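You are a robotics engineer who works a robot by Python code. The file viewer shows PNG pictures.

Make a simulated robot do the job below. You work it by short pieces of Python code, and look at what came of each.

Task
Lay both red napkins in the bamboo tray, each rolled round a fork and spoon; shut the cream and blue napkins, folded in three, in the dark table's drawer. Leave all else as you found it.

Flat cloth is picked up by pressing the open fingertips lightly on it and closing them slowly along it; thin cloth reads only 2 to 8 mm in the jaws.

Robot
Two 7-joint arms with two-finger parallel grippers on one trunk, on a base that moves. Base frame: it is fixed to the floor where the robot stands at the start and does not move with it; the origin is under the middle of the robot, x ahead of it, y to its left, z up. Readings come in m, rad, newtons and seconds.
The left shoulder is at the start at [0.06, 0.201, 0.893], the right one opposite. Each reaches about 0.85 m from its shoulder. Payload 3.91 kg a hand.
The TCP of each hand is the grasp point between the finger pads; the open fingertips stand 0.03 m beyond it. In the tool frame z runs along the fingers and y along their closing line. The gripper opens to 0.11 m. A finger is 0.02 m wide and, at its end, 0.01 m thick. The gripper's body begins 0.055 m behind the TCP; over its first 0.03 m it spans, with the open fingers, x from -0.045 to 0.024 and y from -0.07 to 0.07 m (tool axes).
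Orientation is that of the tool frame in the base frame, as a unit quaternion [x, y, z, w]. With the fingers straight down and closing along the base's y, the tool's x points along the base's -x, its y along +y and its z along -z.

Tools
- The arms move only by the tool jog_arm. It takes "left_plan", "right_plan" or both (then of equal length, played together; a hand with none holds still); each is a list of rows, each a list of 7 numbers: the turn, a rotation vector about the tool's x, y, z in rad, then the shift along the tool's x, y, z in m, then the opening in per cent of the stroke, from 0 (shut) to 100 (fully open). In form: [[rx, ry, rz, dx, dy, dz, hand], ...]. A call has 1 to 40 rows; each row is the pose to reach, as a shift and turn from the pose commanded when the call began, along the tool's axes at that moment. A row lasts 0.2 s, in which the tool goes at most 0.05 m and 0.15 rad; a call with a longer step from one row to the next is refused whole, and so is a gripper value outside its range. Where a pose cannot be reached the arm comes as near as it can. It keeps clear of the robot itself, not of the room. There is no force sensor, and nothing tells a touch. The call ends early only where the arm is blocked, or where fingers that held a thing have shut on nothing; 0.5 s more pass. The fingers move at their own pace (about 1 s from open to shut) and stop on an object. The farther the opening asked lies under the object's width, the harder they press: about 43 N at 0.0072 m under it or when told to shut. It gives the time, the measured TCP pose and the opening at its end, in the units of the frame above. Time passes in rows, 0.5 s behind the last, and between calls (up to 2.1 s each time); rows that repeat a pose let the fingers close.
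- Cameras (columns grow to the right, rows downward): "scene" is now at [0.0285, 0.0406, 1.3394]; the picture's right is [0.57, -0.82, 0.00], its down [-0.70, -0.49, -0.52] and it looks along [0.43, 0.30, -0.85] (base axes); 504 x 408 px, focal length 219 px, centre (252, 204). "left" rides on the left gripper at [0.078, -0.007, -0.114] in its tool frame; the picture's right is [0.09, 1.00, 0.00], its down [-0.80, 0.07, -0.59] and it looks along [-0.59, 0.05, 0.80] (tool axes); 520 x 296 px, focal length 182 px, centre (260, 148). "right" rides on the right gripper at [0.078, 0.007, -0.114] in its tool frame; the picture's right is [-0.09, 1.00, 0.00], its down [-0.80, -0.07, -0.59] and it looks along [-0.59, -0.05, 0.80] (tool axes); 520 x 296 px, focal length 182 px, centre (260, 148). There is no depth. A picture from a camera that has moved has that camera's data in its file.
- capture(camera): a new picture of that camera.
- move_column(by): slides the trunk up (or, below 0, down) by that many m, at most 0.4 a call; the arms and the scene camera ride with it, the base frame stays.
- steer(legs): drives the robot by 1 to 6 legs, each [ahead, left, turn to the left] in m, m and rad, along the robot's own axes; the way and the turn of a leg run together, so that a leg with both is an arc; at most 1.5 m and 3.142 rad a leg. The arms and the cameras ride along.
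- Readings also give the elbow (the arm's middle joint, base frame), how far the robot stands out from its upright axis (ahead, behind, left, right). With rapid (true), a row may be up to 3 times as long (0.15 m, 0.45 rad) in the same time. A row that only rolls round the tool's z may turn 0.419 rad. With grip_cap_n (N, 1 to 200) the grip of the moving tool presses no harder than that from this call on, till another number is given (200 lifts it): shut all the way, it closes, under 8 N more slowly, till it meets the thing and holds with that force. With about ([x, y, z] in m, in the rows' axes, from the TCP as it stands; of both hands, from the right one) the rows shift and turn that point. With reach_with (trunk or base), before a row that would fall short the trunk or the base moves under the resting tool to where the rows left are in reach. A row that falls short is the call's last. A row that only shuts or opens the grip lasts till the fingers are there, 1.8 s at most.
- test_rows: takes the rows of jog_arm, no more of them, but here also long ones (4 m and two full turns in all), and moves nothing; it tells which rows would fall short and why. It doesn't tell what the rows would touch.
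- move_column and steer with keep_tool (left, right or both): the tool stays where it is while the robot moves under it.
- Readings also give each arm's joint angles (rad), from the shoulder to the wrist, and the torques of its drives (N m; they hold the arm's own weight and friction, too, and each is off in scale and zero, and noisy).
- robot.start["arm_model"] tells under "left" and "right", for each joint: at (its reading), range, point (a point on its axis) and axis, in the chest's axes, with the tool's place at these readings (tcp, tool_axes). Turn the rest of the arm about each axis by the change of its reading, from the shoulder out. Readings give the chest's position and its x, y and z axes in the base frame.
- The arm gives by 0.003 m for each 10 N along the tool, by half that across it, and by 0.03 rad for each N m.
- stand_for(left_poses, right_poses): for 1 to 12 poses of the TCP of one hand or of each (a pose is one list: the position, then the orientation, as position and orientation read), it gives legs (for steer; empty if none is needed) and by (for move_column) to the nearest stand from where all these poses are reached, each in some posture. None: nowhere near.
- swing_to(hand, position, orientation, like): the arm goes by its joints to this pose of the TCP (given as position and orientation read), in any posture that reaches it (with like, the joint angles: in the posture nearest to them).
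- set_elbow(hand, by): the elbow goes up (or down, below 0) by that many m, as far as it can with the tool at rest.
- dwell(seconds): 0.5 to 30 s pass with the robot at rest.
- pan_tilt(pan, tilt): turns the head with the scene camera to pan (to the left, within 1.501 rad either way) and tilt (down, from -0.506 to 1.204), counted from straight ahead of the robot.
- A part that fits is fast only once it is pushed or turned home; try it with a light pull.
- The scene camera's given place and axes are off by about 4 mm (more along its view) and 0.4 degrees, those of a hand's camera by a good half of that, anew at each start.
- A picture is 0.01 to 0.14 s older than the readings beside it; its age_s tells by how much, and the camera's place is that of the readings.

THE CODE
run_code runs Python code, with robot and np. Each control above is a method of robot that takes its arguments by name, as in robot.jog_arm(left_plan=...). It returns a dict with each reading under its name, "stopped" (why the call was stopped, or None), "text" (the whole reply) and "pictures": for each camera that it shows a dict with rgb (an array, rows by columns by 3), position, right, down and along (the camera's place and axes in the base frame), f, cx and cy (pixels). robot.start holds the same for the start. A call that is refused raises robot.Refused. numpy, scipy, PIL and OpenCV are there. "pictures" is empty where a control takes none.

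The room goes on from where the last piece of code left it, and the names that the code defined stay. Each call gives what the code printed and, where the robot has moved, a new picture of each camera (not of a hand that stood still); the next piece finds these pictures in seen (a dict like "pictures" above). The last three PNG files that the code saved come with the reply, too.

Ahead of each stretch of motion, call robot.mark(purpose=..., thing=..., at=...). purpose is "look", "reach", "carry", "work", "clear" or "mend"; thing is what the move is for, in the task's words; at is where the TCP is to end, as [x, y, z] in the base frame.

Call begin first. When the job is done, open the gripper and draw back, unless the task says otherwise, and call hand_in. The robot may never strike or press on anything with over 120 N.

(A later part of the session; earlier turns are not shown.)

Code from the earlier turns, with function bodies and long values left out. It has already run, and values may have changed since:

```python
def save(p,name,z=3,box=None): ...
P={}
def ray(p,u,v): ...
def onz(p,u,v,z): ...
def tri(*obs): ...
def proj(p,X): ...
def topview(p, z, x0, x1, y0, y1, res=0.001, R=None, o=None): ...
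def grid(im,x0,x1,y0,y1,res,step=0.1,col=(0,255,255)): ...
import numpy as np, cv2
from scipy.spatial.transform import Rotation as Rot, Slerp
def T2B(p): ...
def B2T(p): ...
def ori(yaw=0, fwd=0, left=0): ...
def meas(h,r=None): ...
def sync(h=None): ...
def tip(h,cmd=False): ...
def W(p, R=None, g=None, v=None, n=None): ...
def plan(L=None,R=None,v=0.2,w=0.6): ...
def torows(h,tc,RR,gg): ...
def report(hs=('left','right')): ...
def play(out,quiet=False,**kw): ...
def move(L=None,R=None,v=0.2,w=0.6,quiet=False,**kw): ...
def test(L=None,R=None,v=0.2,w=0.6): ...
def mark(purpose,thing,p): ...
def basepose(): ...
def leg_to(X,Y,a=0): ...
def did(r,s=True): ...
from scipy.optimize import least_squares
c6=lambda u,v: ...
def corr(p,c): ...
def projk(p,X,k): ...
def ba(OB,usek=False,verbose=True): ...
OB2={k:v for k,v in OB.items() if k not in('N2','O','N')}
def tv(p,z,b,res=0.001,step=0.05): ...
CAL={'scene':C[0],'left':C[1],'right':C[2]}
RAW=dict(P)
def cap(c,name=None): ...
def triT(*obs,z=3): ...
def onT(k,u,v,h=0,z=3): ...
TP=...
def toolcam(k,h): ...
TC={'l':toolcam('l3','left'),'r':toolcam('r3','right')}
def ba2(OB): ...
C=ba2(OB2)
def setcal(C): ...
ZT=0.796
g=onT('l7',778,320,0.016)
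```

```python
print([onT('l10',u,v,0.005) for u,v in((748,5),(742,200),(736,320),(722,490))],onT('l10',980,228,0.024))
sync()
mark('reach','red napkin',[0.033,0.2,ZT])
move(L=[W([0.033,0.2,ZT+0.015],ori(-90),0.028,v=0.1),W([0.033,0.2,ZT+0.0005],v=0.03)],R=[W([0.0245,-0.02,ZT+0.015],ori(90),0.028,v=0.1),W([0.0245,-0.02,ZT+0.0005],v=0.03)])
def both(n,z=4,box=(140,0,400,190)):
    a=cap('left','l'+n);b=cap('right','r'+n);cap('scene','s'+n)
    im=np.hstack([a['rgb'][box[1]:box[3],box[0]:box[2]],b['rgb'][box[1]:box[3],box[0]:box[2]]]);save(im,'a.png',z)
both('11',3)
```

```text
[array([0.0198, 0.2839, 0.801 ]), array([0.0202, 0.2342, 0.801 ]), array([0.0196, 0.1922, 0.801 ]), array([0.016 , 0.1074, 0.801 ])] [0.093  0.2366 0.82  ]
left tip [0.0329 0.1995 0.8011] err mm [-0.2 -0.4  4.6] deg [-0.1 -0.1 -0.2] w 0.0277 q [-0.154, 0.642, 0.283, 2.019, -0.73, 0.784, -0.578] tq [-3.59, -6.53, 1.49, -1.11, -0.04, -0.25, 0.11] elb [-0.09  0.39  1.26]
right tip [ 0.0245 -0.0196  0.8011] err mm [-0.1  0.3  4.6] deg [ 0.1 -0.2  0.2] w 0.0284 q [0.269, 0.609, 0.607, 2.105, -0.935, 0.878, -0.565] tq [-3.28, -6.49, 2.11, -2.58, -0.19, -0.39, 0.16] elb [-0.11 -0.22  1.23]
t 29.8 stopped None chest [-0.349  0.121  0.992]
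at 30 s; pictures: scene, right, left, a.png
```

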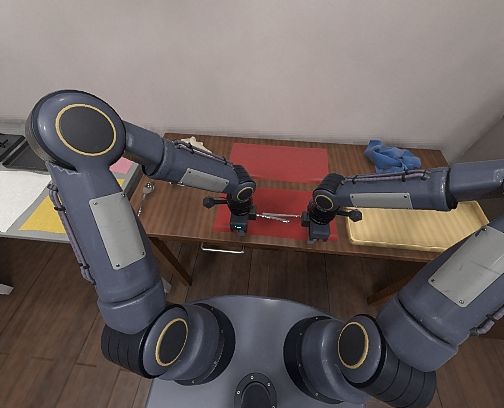

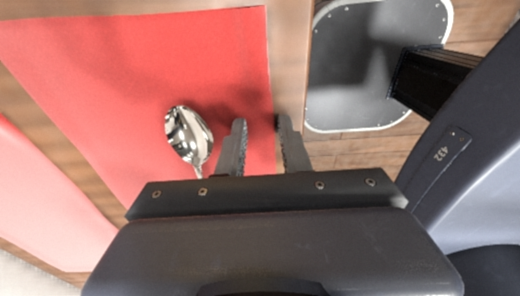

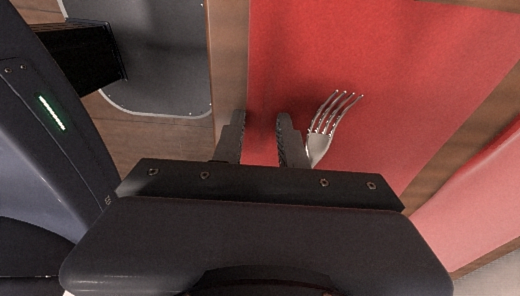

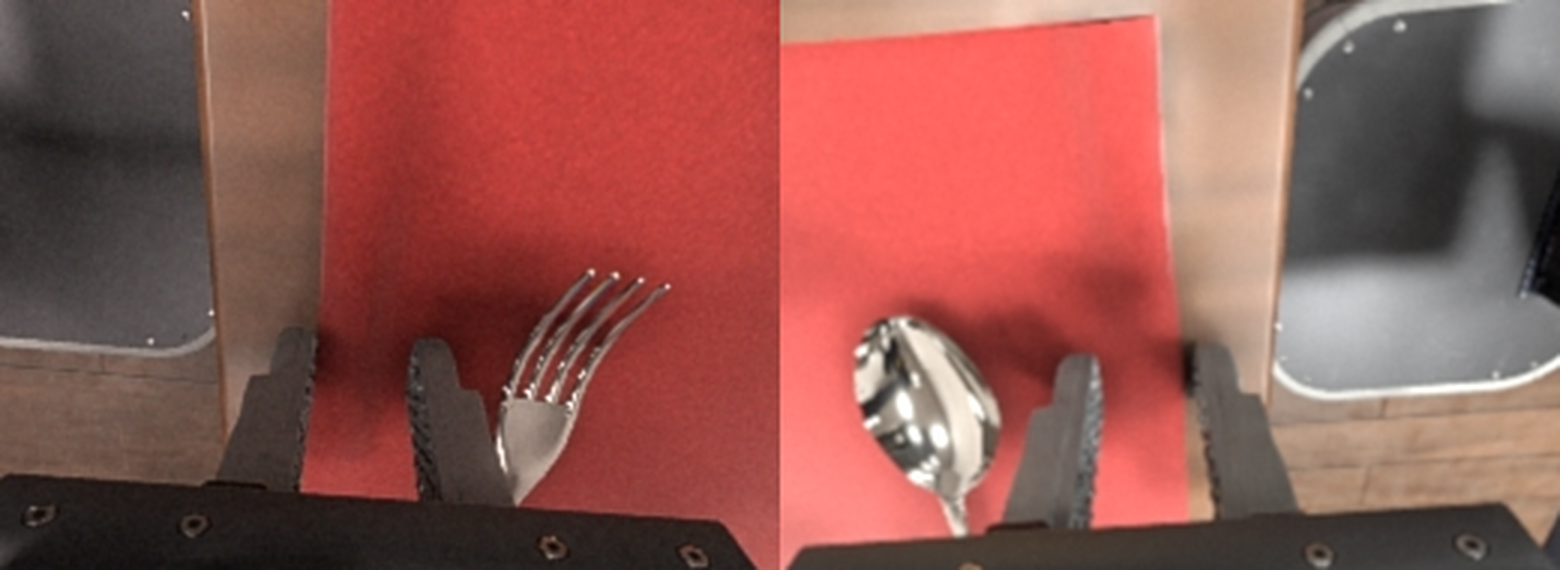

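```python
mark('work','red napkin',[0.042,0.2,0.8])
def pinch(p,d,w0,z,n=6,shift=1.0,wend=0.008):
    # p tip centre now, d unit direction toward the finger that stays put
    p=np.array(p,float);d=np.array(d,float);ws=[]
    for i in range(1,n+1):
        w=w0+(wend-w0)*i/n;q=p+d*(w0-w)/2*shift;q[2]=z
        ws.append(W(q,g=w))
    ws.append(W(None,g=0.0));ws.append(W(None))
    return ws
move(L=[W([0.033,0.2,0.7998])]+pinch([0.033,0.2,0],[1,0,0],0.028,0.7998,5),R=[W([0.0245,-0.02,0.7998])]+pinch([0.0245,-0.02,0],[1,0,0],0.028,0.7998,5))
both('12',3);save(P['s12'],'b.png',8,(190,150,370,260))
```

```text
left tip [0.0434 0.1994 0.8015] err mm [ 0.4 -0.5  1.7] deg [-0.3  0.1  0.1] w 0.0023 q [-0.141, 0.654, 0.286, 1.984, -0.717, 0.801, -0.602] tq [-3.79, -9.72, 1.85, -1.9, -0.15, 0.2, 0.06] elb [-0.08  0.39  1.25]
right tip [ 0.0347 -0.0189  0.8014] err mm [0.2 0.9 1.6] deg [ 0.2 -0.1  0.2] w 0.0023 q [0.265, 0.625, 0.606, 2.07, -0.929, 0.894, -0.583] tq [-3.17, -8.95, 3.53, -3.32, -0.21, 0.19, 0.16] elb [-0.1  -0.22  1.23]
t 32.3 stopped None chest [-0.349  0.121  0.991]
at 32 s; pictures: scene, right, left, a.png, b.png
```

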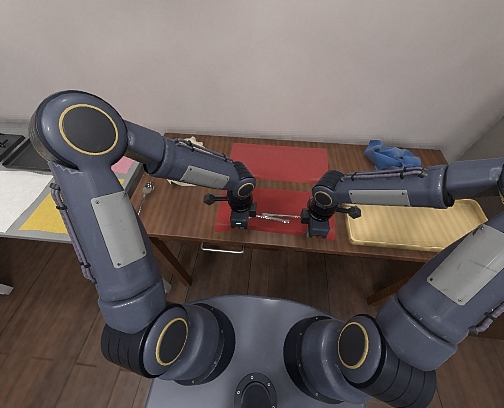

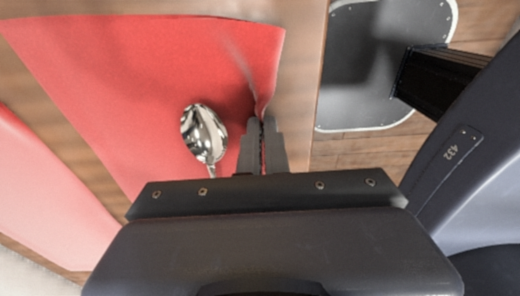

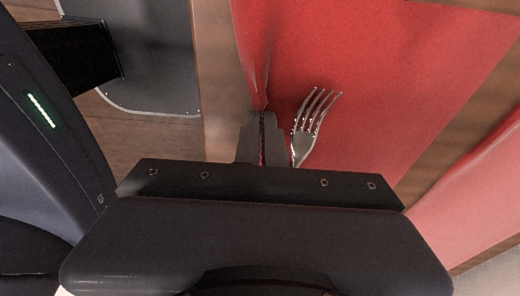

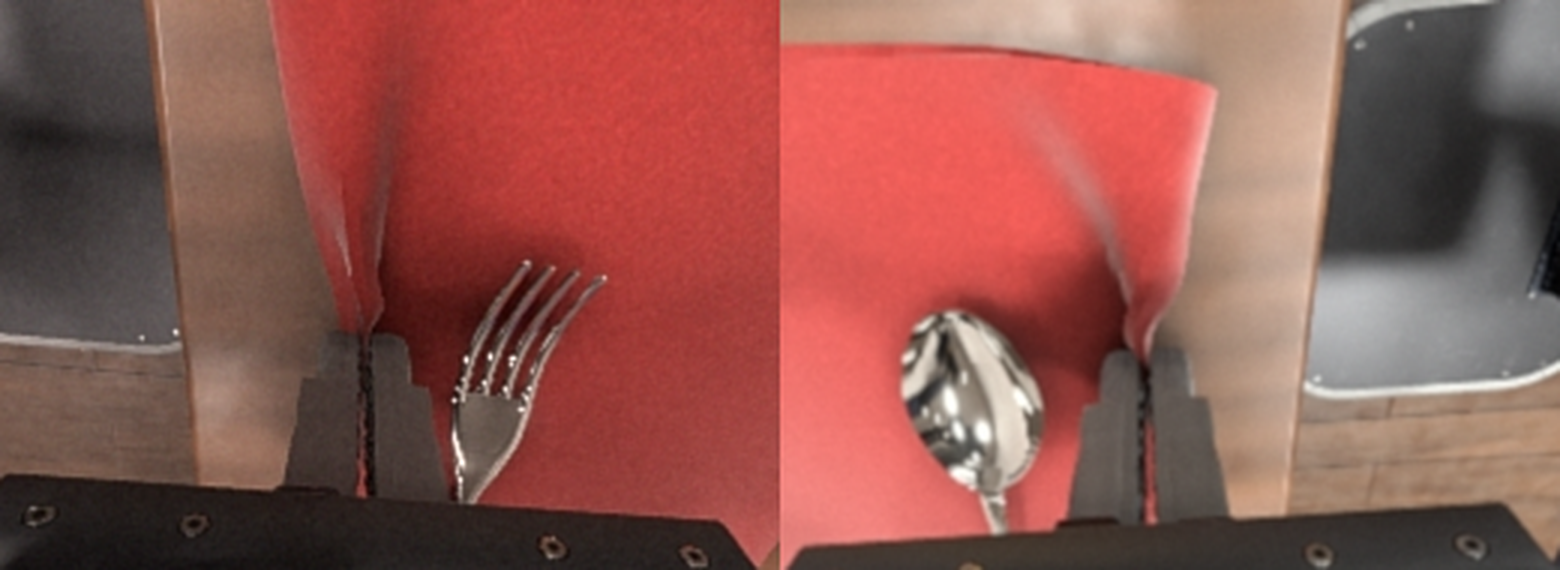

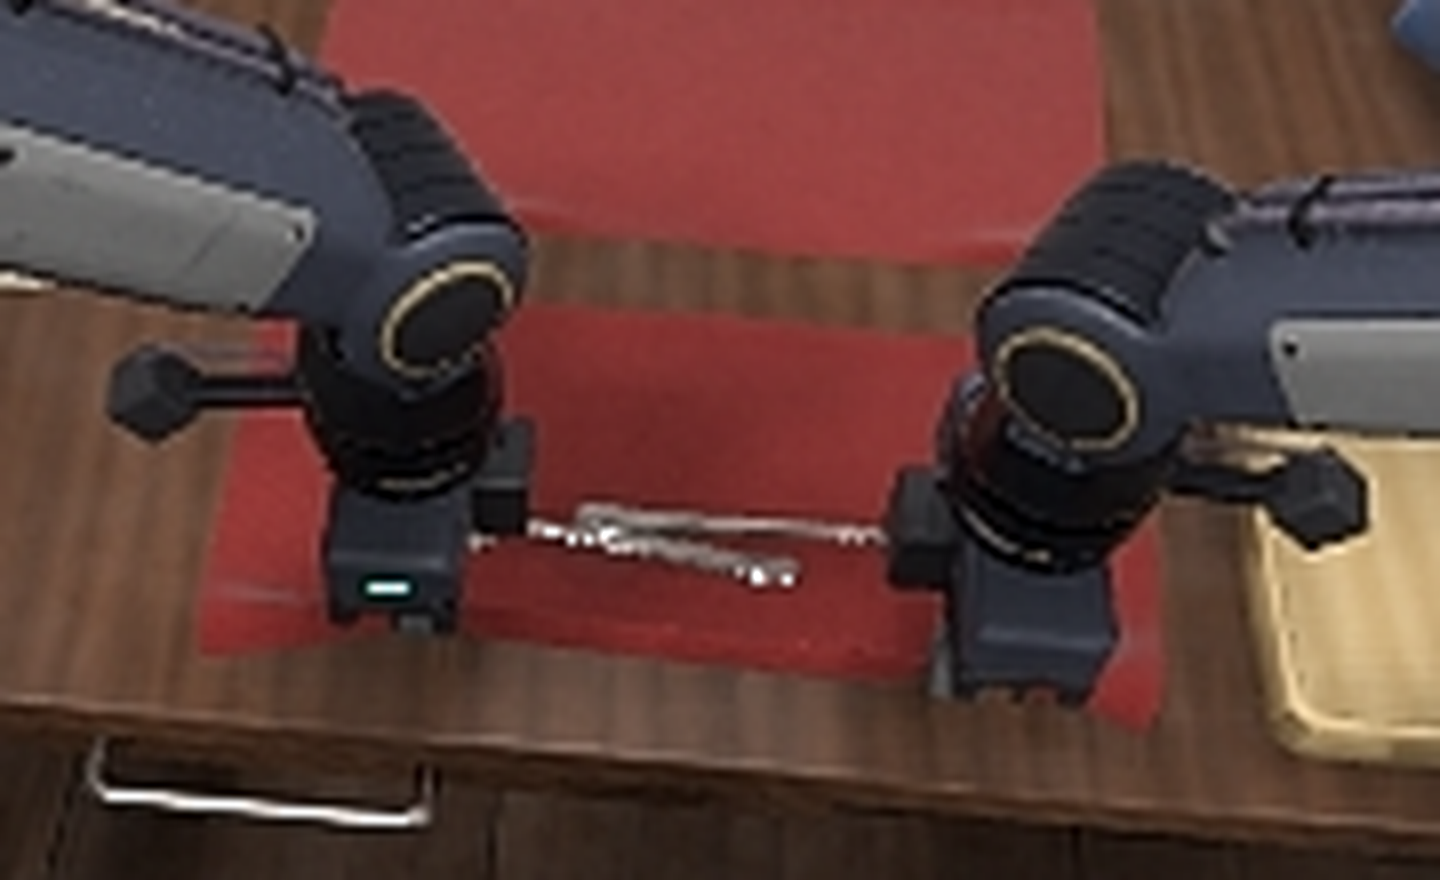

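```python
Z0=0.801
def LR(pts,dl=0.0,dr=0.0,yl=0.2,yr=-0.02,v=0.06):
    L=[W([x+dl,yl,z],ori(-90,f),g,v=v) for x,z,f,g in pts];R=[W([x+dr,yr,z],ori(90,f),g,v=v) for x,z,f,g in pts];return dict(L=L,R=R)
a=LR([(0.047,Z0+0.018,-8,None),(0.068,Z0+0.036,-30,None),(0.088,Z0+0.034,-48,None)],dr=-0.007,yl=0.2005,yr=-0.0205)
test(**a)
mark('work','red napkin',[0.088,0.2,Z0+0.034])
move(**a)
both('13',3);save(P['s13'],'b.png',8,(190,150,370,260))
```

```text
9 rows: every row is in reach
left tip [0.0885 0.1998 0.8355] err mm [ 0.6 -0.5  0.4] deg [-0.2  0.3  0.2] w 0.0023 q [-0.028, 1.169, 0.367, 1.045, -0.307, 1.876, -1.014] tq [-6.16, -17.45, 2.53, -3.21, -0.01, 1.13, 0.08] elb [0.02 0.36 1.12]
right tip [ 0.0809 -0.0192  0.8346] err mm [ 0.   1.3 -0.6] deg [0.1 0.3 0. ] w 0.0023 q [0.166, 1.136, 0.555, 1.138, -0.489, 1.909, -1.004] tq [-5.69, -15.74, 4.49, -4.09, -0.21, 1.38, 0.26] elb [ 0.01 -0.18  1.11]
t 34.5 stopped None chest [-0.347  0.121  0.992]
at 35 s; pictures: scene, right, left, a.png, b.png
```

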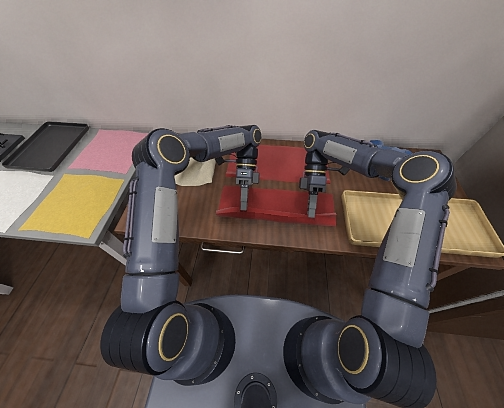

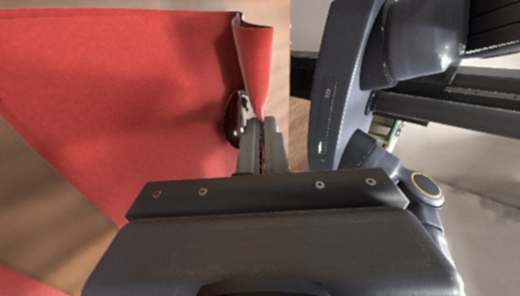

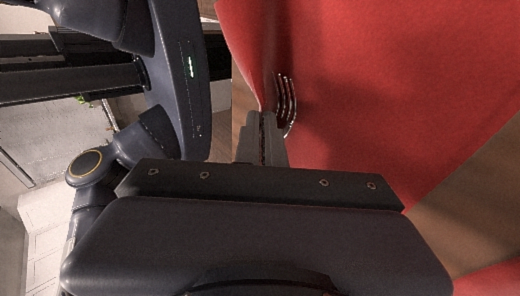

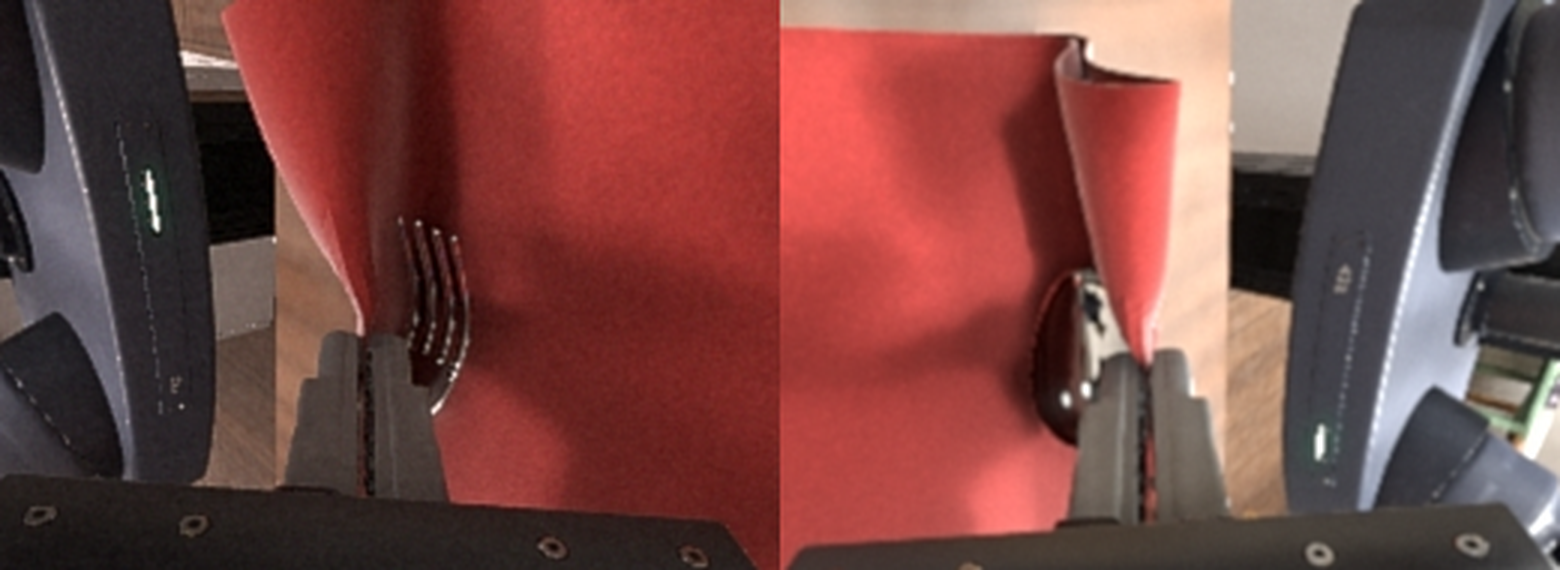

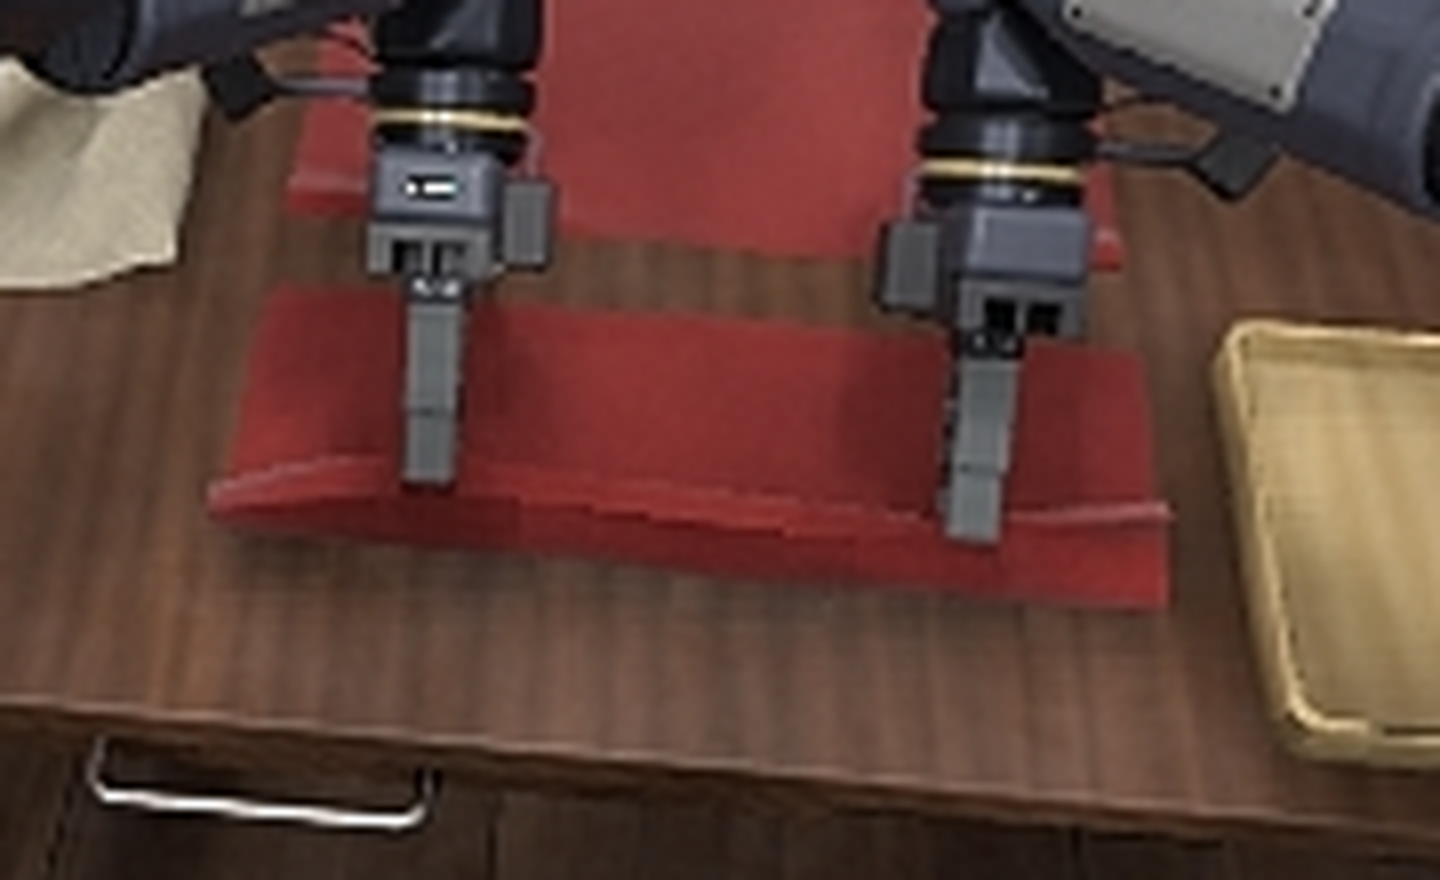

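```python
def crop2(n,side,u,v,z=3,box=(140,0,400,190)):
    w=(box[2]-box[0])*z
    return ((box[0]*z+u-(w if side=='r' else 0))*3/z,(box[1]*z+v)*3/z)
print('fork tips',onT('l13',*crop2(0,'l',428,226),0.026),'spoon front',onT('r13',*crop2(0,'r',1035,370),0.014))
a=LR([(0.102,Z0+0.031,-50,None),(0.114,Z0+0.023,-52,None)],dr=-0.005,yl=0.2005,yr=-0.0215,v=0.04)
test(**a)
mark('work','red napkin',[0.114,0.2,Z0+0.023])
move(**a)
both('14',3);save(P['s14'],'b.png',8,(190,150,370,260))
```

```text
fork tips [0.0942 0.2392 0.822 ] spoon front [ 0.1021 -0.0245  0.81  ]
5 rows: every row is in reach
left tip [0.1142 0.1999 0.8252] err mm [ 0.3 -0.5  1.1] deg [-0.1  0.2 -0. ] w 0.0023 q [-0.15, 1.292, 0.07, 0.798, -0.12, 2.005, -1.185] tq [-6.59, -17.92, 0.75, -3.99, -0.27, 0.98, 0.05] elb [0.03 0.31 1.1 ]
right tip [ 0.1093 -0.0196  0.8244] err mm [0.3 1.9 0.3] deg [-0.   0.1  0. ] w 0.0023 q [0.021, 1.23, 0.267, 0.892, -0.335, 2.004, -1.183] tq [-5.6, -16.14, 2.27, -5.34, -0.6, 1.27, 0.15] elb [ 0.03 -0.13  1.1 ]
t 36.7 stopped None chest [-0.347  0.121  0.993]
at 37 s; pictures: scene, right, left, a.png, b.png
```

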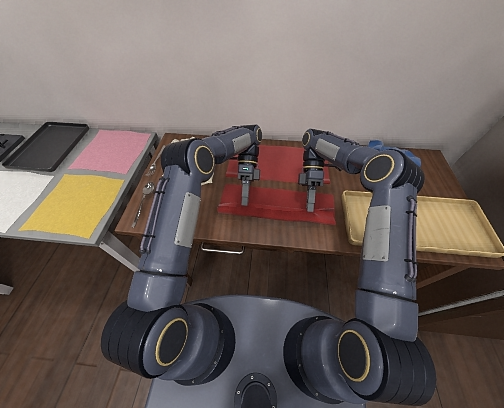

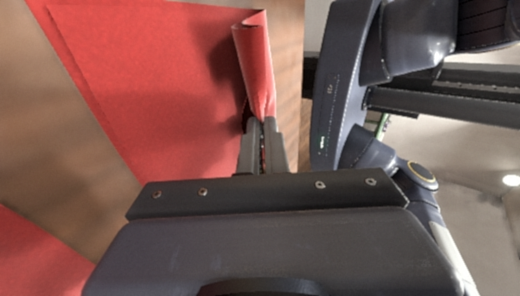

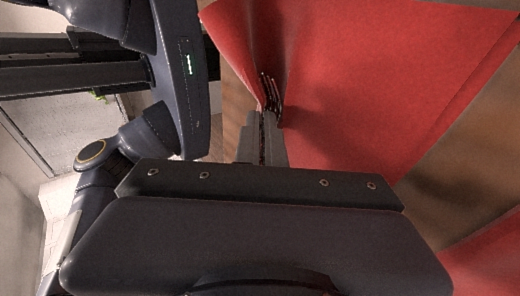

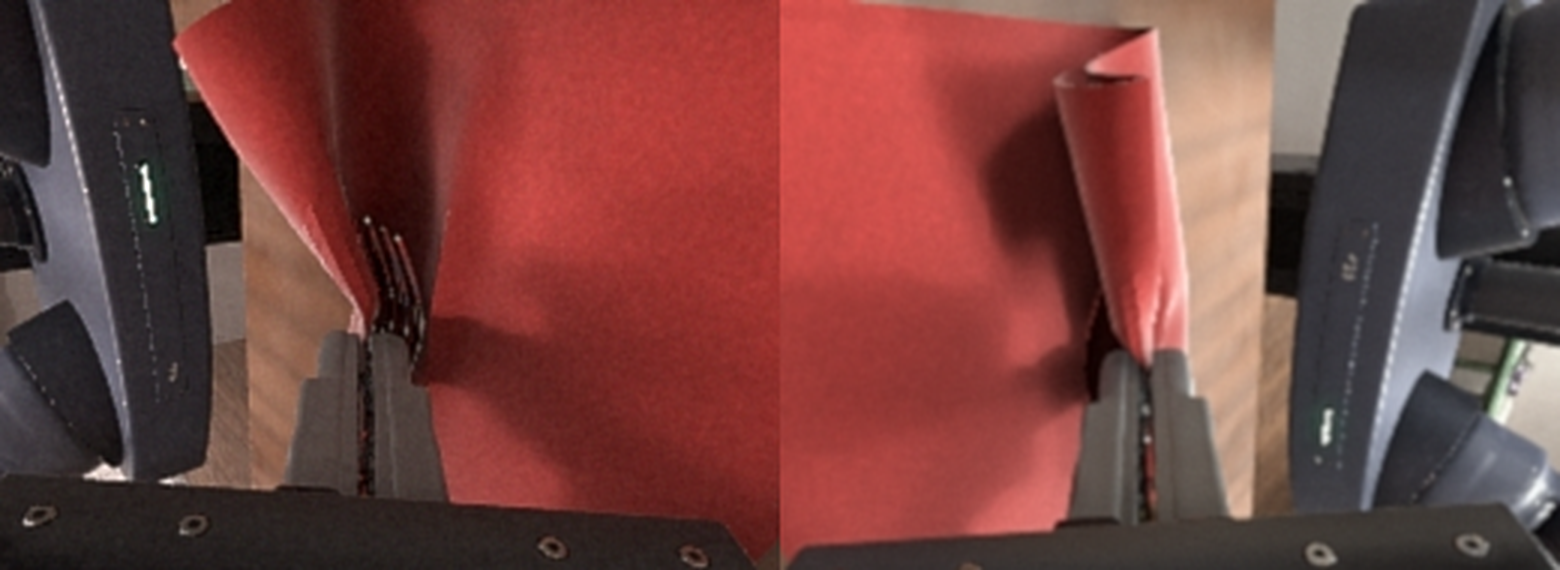

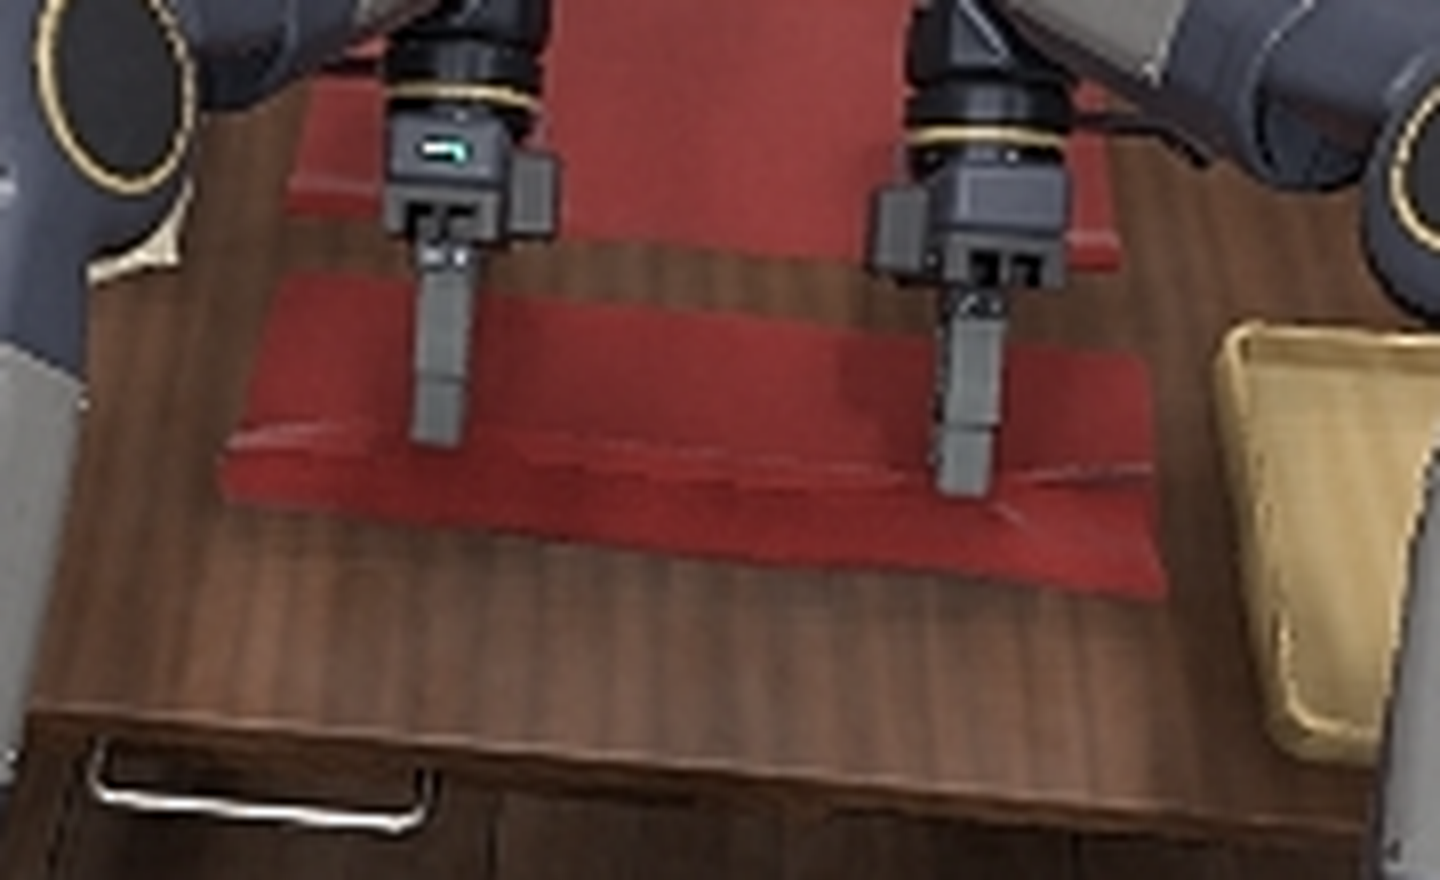

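```python
save(P['l14'],'b.png',3);save(P['r14'],'c.png',3)
mark('clear','red napkin',[0.15,0.2,Z0+0.045])
a=LR([(0.114,Z0+0.025,-51,0.014),(0.116,Z0+0.026,-50,0.016),(0.132,Z0+0.033,-45,0.018),(0.16,Z0+0.05,-25,0.028)],dr=-0.005,yl=0.2005,yr=-0.0215,v=0.06)
move(**a)
both('15',3,(60,0,460,190));save(P['s15'],'b.png',8,(190,150,370,260))
```

```text
left tip [0.1598 0.2004 0.8509] err mm [-0.  -0.1 -0.2] deg [-0.   0.4  0. ] w 0.0283 q [-0.22, 1.028, 0.052, 1.037, -0.234, 1.602, -1.171] tq [-7.14, -16.28, 2.07, -4.7, 0.11, 0.33, 0.11] elb [-0.01  0.32  1.18]
right tip [ 0.1549 -0.0211  0.8513] err mm [0.  0.4 0.2] deg [0.1 0.2 0.2] w 0.0281 q [-0.007, 0.967, 0.286, 1.119, -0.442, 1.616, -1.164] tq [-6.09, -14.72, 4.26, -6.03, 0.12, 0.57, 0.21] elb [-0.01 -0.15  1.17]
t 39.4 stopped None chest [-0.347  0.121  0.993]
at 39 s; pictures: scene, right, left, c.png, b.png
```

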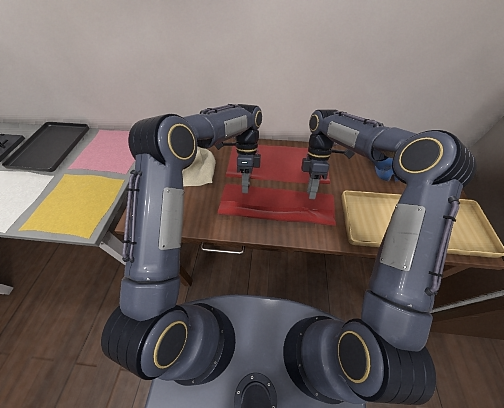

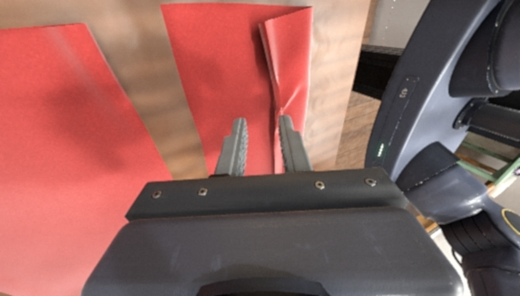

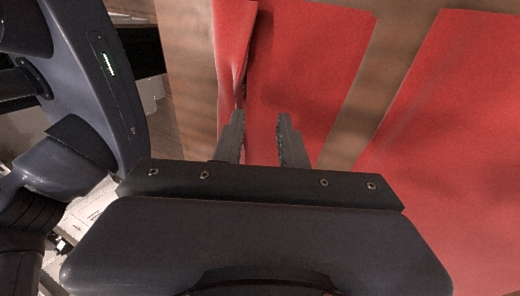

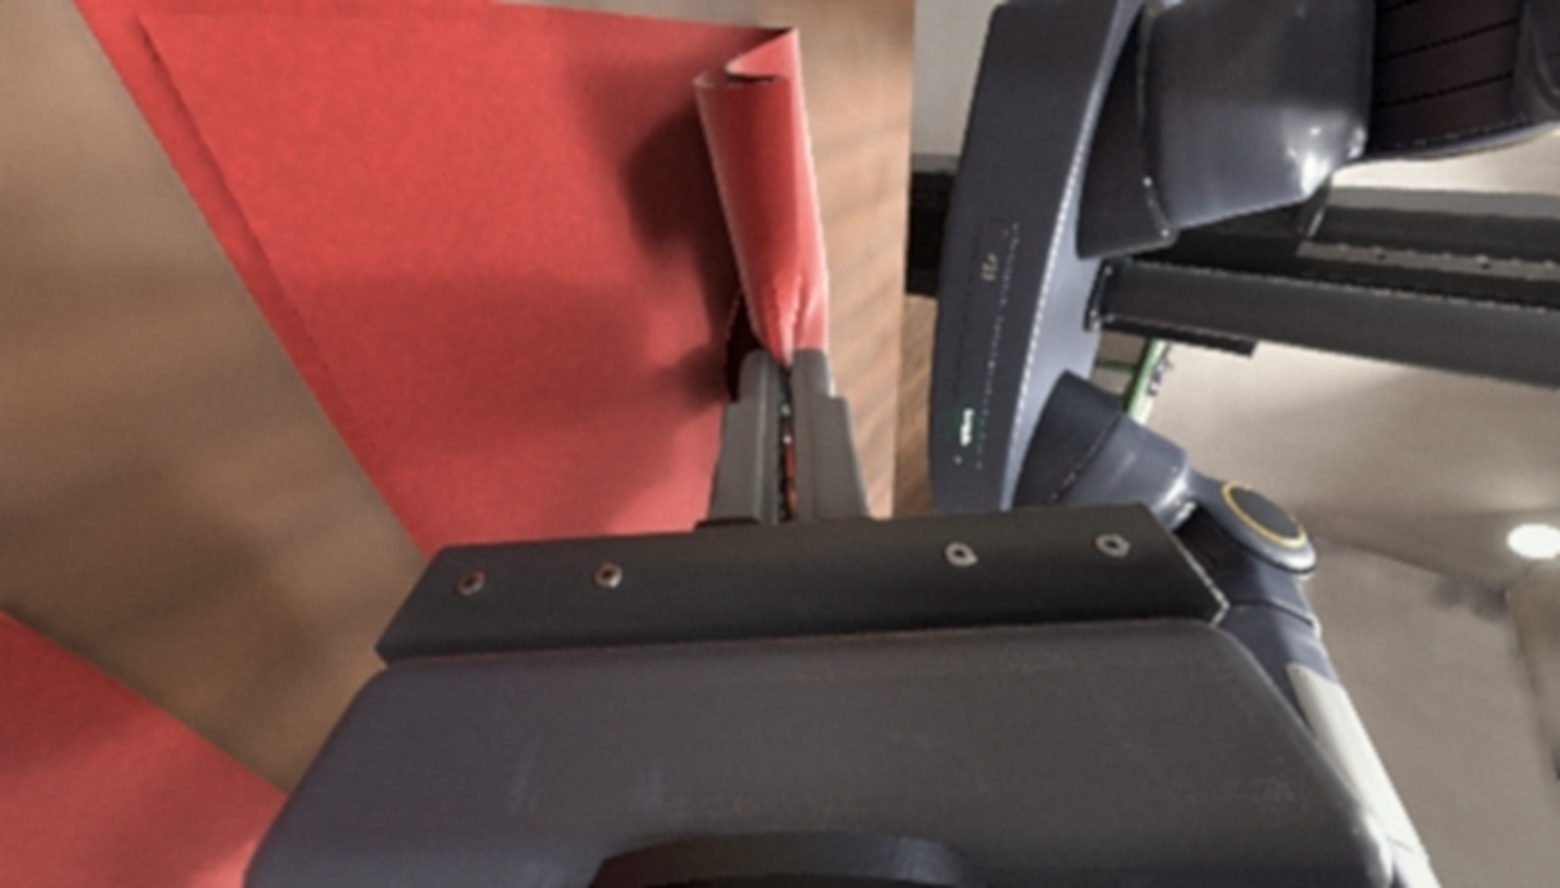

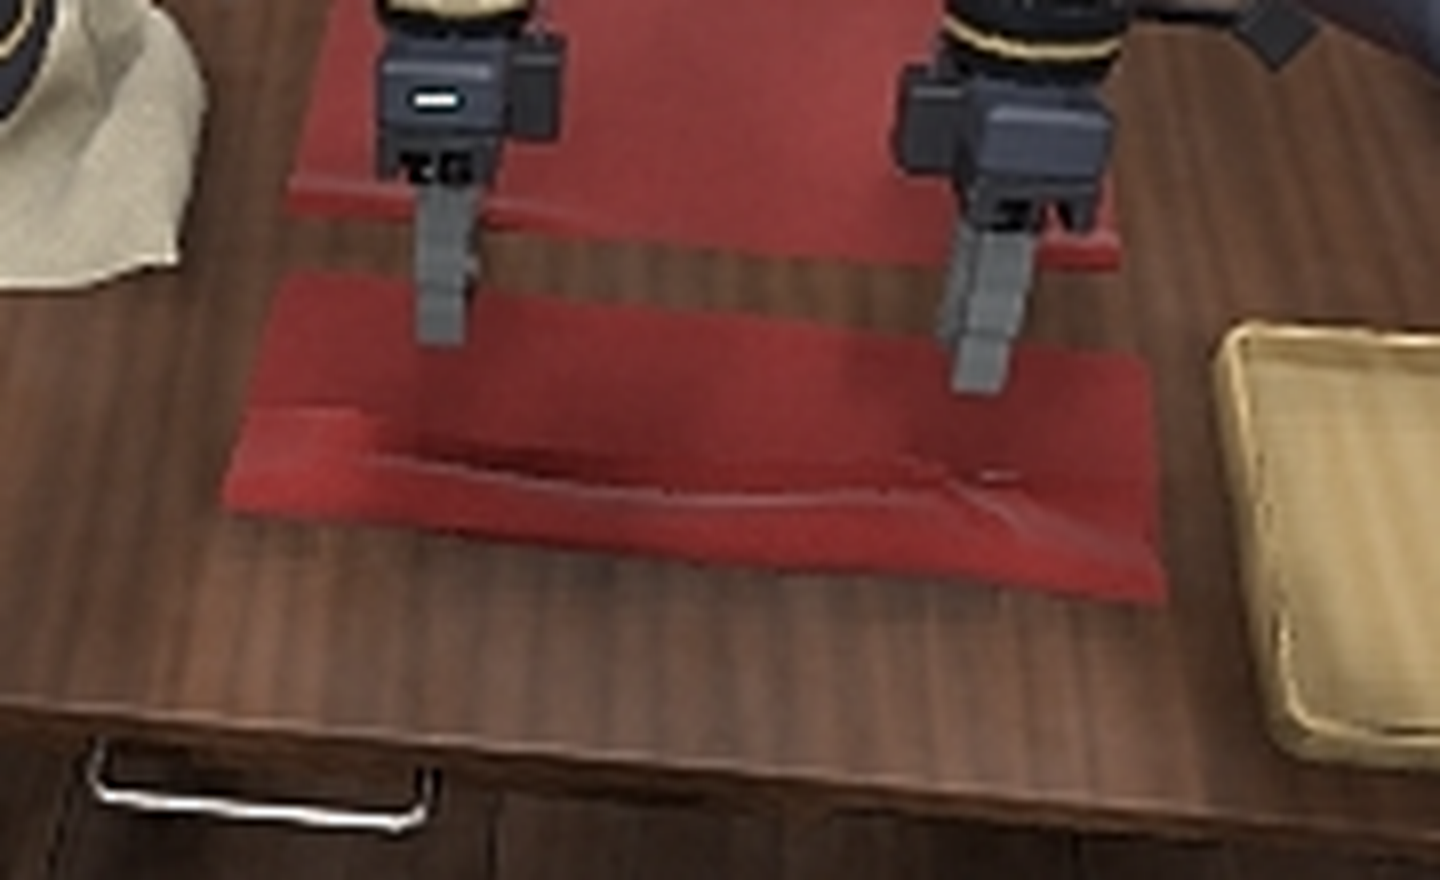

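```python
save(P['l15'],'a.png',5,(170,0,460,180));save(P['r15'],'b.png',5,(60,0,350,180))
b=(0.0,0.32,-0.16,0.34)
tv(P['s15'],0.802,b,0.0004).save('c.png')
```

```text
at 39 s; pictures: a.png, b.png, c.png
```

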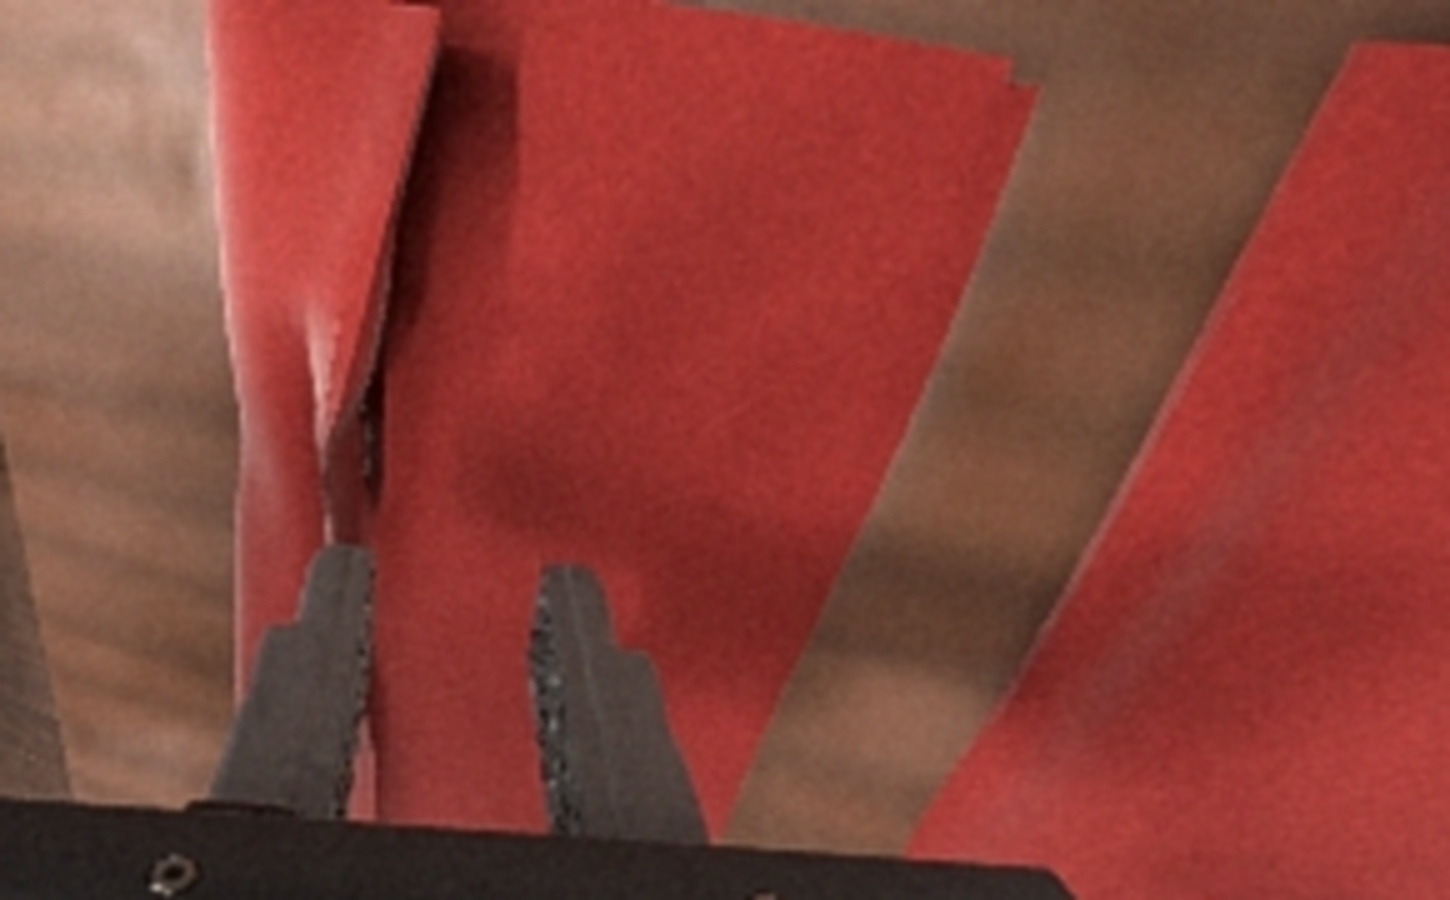

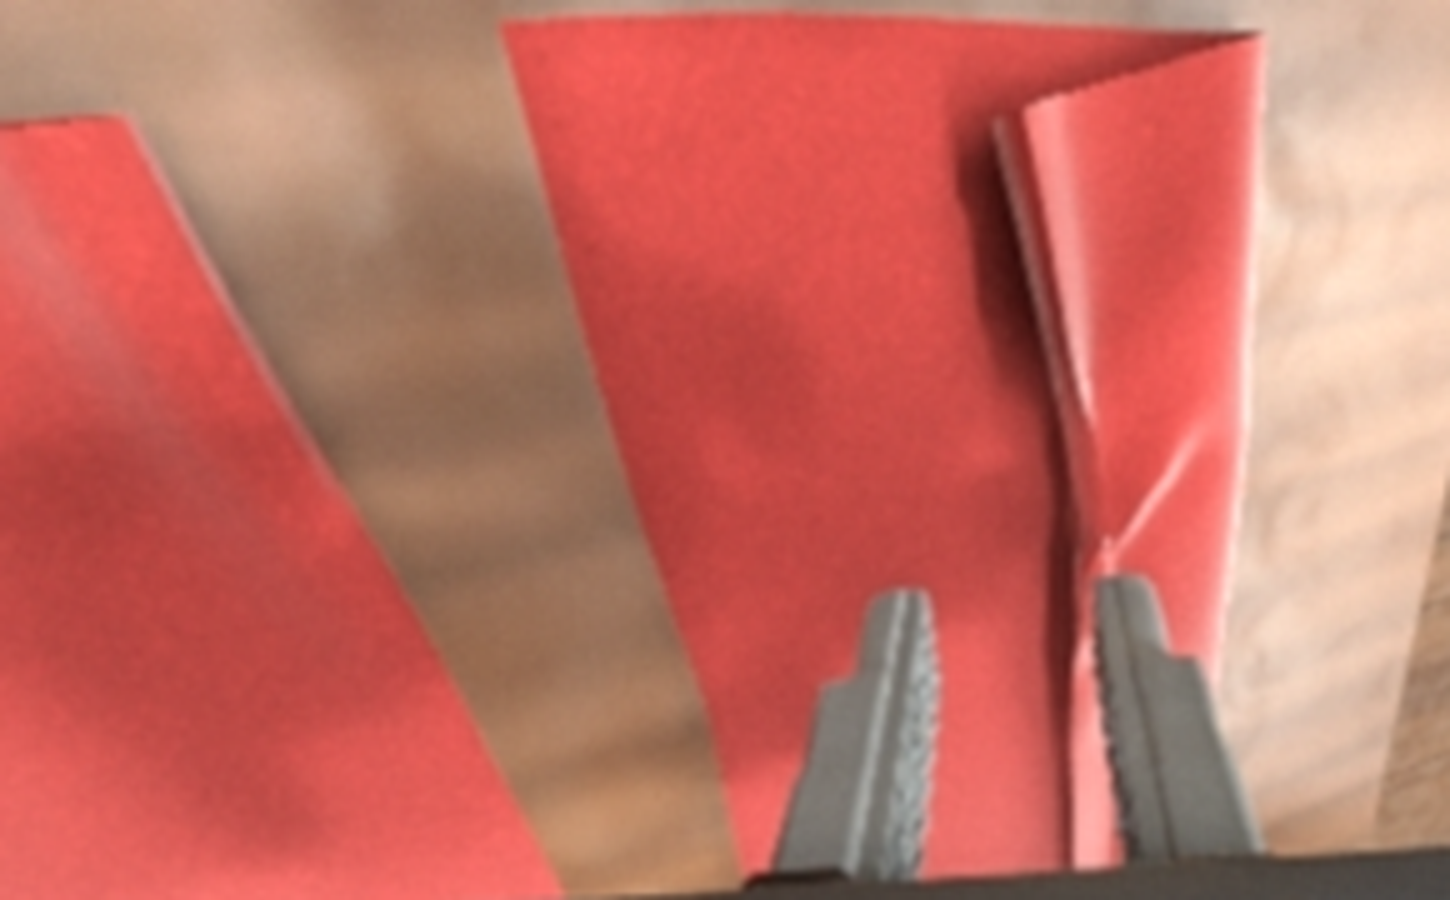

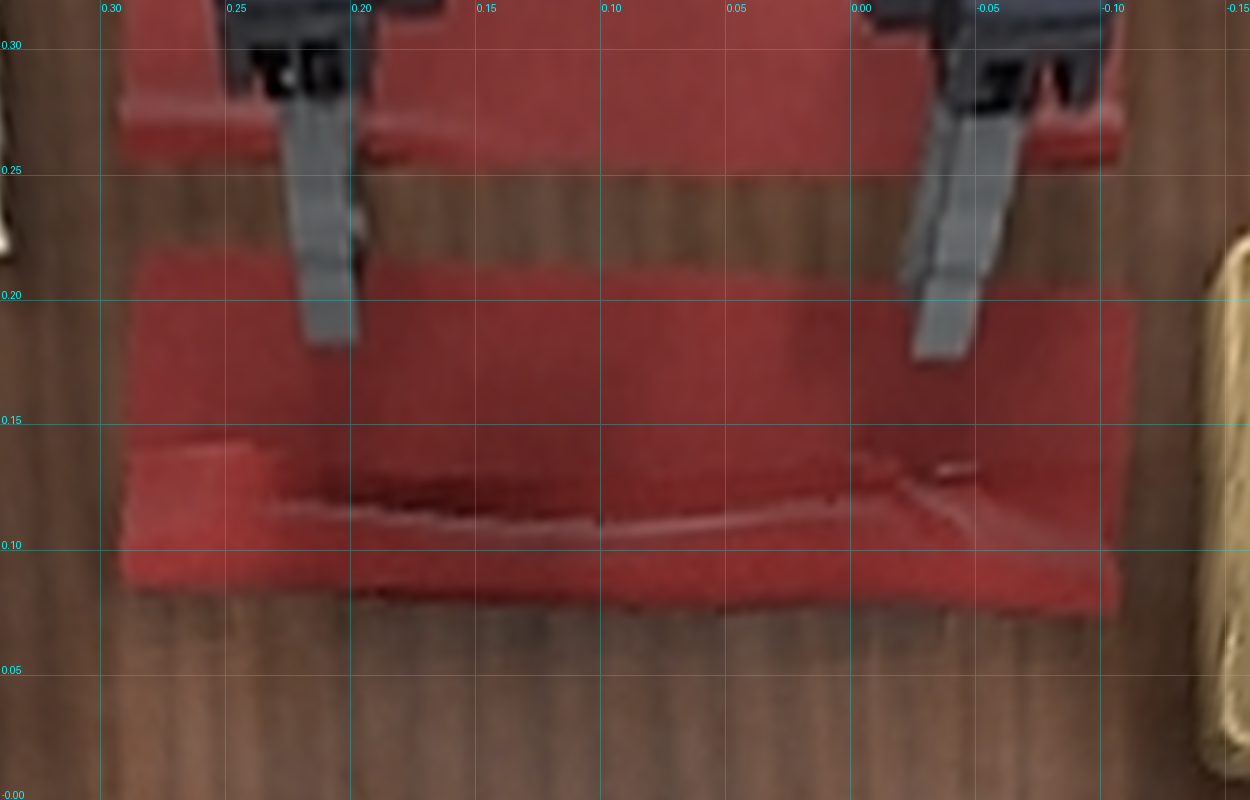

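```python
def oc(k,u,v,box,z,h): return onT(k,box[0]+u/z,box[1]+v/z,h,1)
H=0.004
print('L lower',[oc('l15',u,v,(170,0),5,H) for u,v in((1037,88),(900,440),(800,670),(722,840))],'upper corner',oc('l15',1008,60,(170,0),5,H))
print('L far napkin',[oc('l15',u,v,(170,0),5,0.006) for u,v in((1352,45),(1170,400),(1000,710),(905,850))])
print('R lower',[oc('r15',u,v,(60,0),5,H) for u,v in((502,20),(590,370),(690,660),(742,880))])
print('R far napkin',[oc('r15',u,v,(60,0),5,0.006) for u,v in((130,117),(340,480),(480,740),(565,895))])
print('R14 lower',[onT('r14',u,v,H) for u,v in((75,0),(230,255),(425,555))],'upper',[onT('r14',u,v,H) for u,v in((140,17),(210,165),(290,315),(400,500))])
print('L rear',[oc('l15',u,v,(170,0),5,0.014) for u,v in((208,5),(235,380),(235,690))],'R rear',[oc('r15',u,v,(60,0),5,0.014) for u,v in((1265,33),(1248,450),(1218,700))])
print('L front',[oc('l15',u,v,(170,0),5,0.014) for u,v in((380,450),(378,800))],'R front',[oc('r15',u,v,(60,0),5,0.016) for u,v in((1075,560),(1072,860))])
save(P['l14'],'a.png',3)
```

```text
L lower [array([0.2229, 0.282 , 0.8   ]), array([0.2226, 0.2302, 0.8   ]), array([0.2202, 0.1804, 0.8   ]), array([0.2169, 0.1293, 0.8   ])] upper corner [0.2178 0.2849 0.8   ]
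L far napkin [array([0.2567, 0.2893, 0.802 ]), array([0.2579, 0.2449, 0.802 ]), array([0.2577, 0.1853, 0.802 ]), array([0.2543, 0.1458, 0.802 ])]
R lower [array([ 0.2043, -0.1141,  0.8   ]), array([ 0.2083, -0.066 ,  0.8   ]), array([ 0.2078, -0.0063,  0.8   ]), array([0.2129, 0.0573, 0.8   ])]
R far napkin [array([ 0.2534, -0.107 ,  0.802 ]), array([ 0.2515, -0.057 ,  0.802 ]), array([ 0.2511, -0.0032,  0.802 ]), array([0.2504, 0.0414, 0.802 ])]
R14 lower [array([ 0.2043, -0.1119,  0.8   ]), array([ 0.2058, -0.0823,  0.8   ]), array([ 0.2071, -0.0182,  0.8   ])] upper [array([ 0.1995, -0.1101,  0.8   ]), array([ 0.2017, -0.0937,  0.8   ]), array([ 0.2036, -0.072 ,  0.8   ]), array([ 0.2053, -0.0328,  0.8   ])]
L rear [array([0.0831, 0.2824, 0.81  ]), array([0.0845, 0.2161, 0.81  ]), array([0.0786, 0.1295, 0.81  ])] R rear [array([ 0.0748, -0.1034,  0.81  ]), array([ 0.0714, -0.0241,  0.81  ]), array([0.0753, 0.0466, 0.81  ])]
L front [array([0.1223, 0.2086, 0.81  ]), array([0.1259, 0.1093, 0.81  ])] R front [array([ 0.1203, -0.0099,  0.812 ]), array([0.1252, 0.0831, 0.812 ])]
at 39 s; pictures: a.png
```

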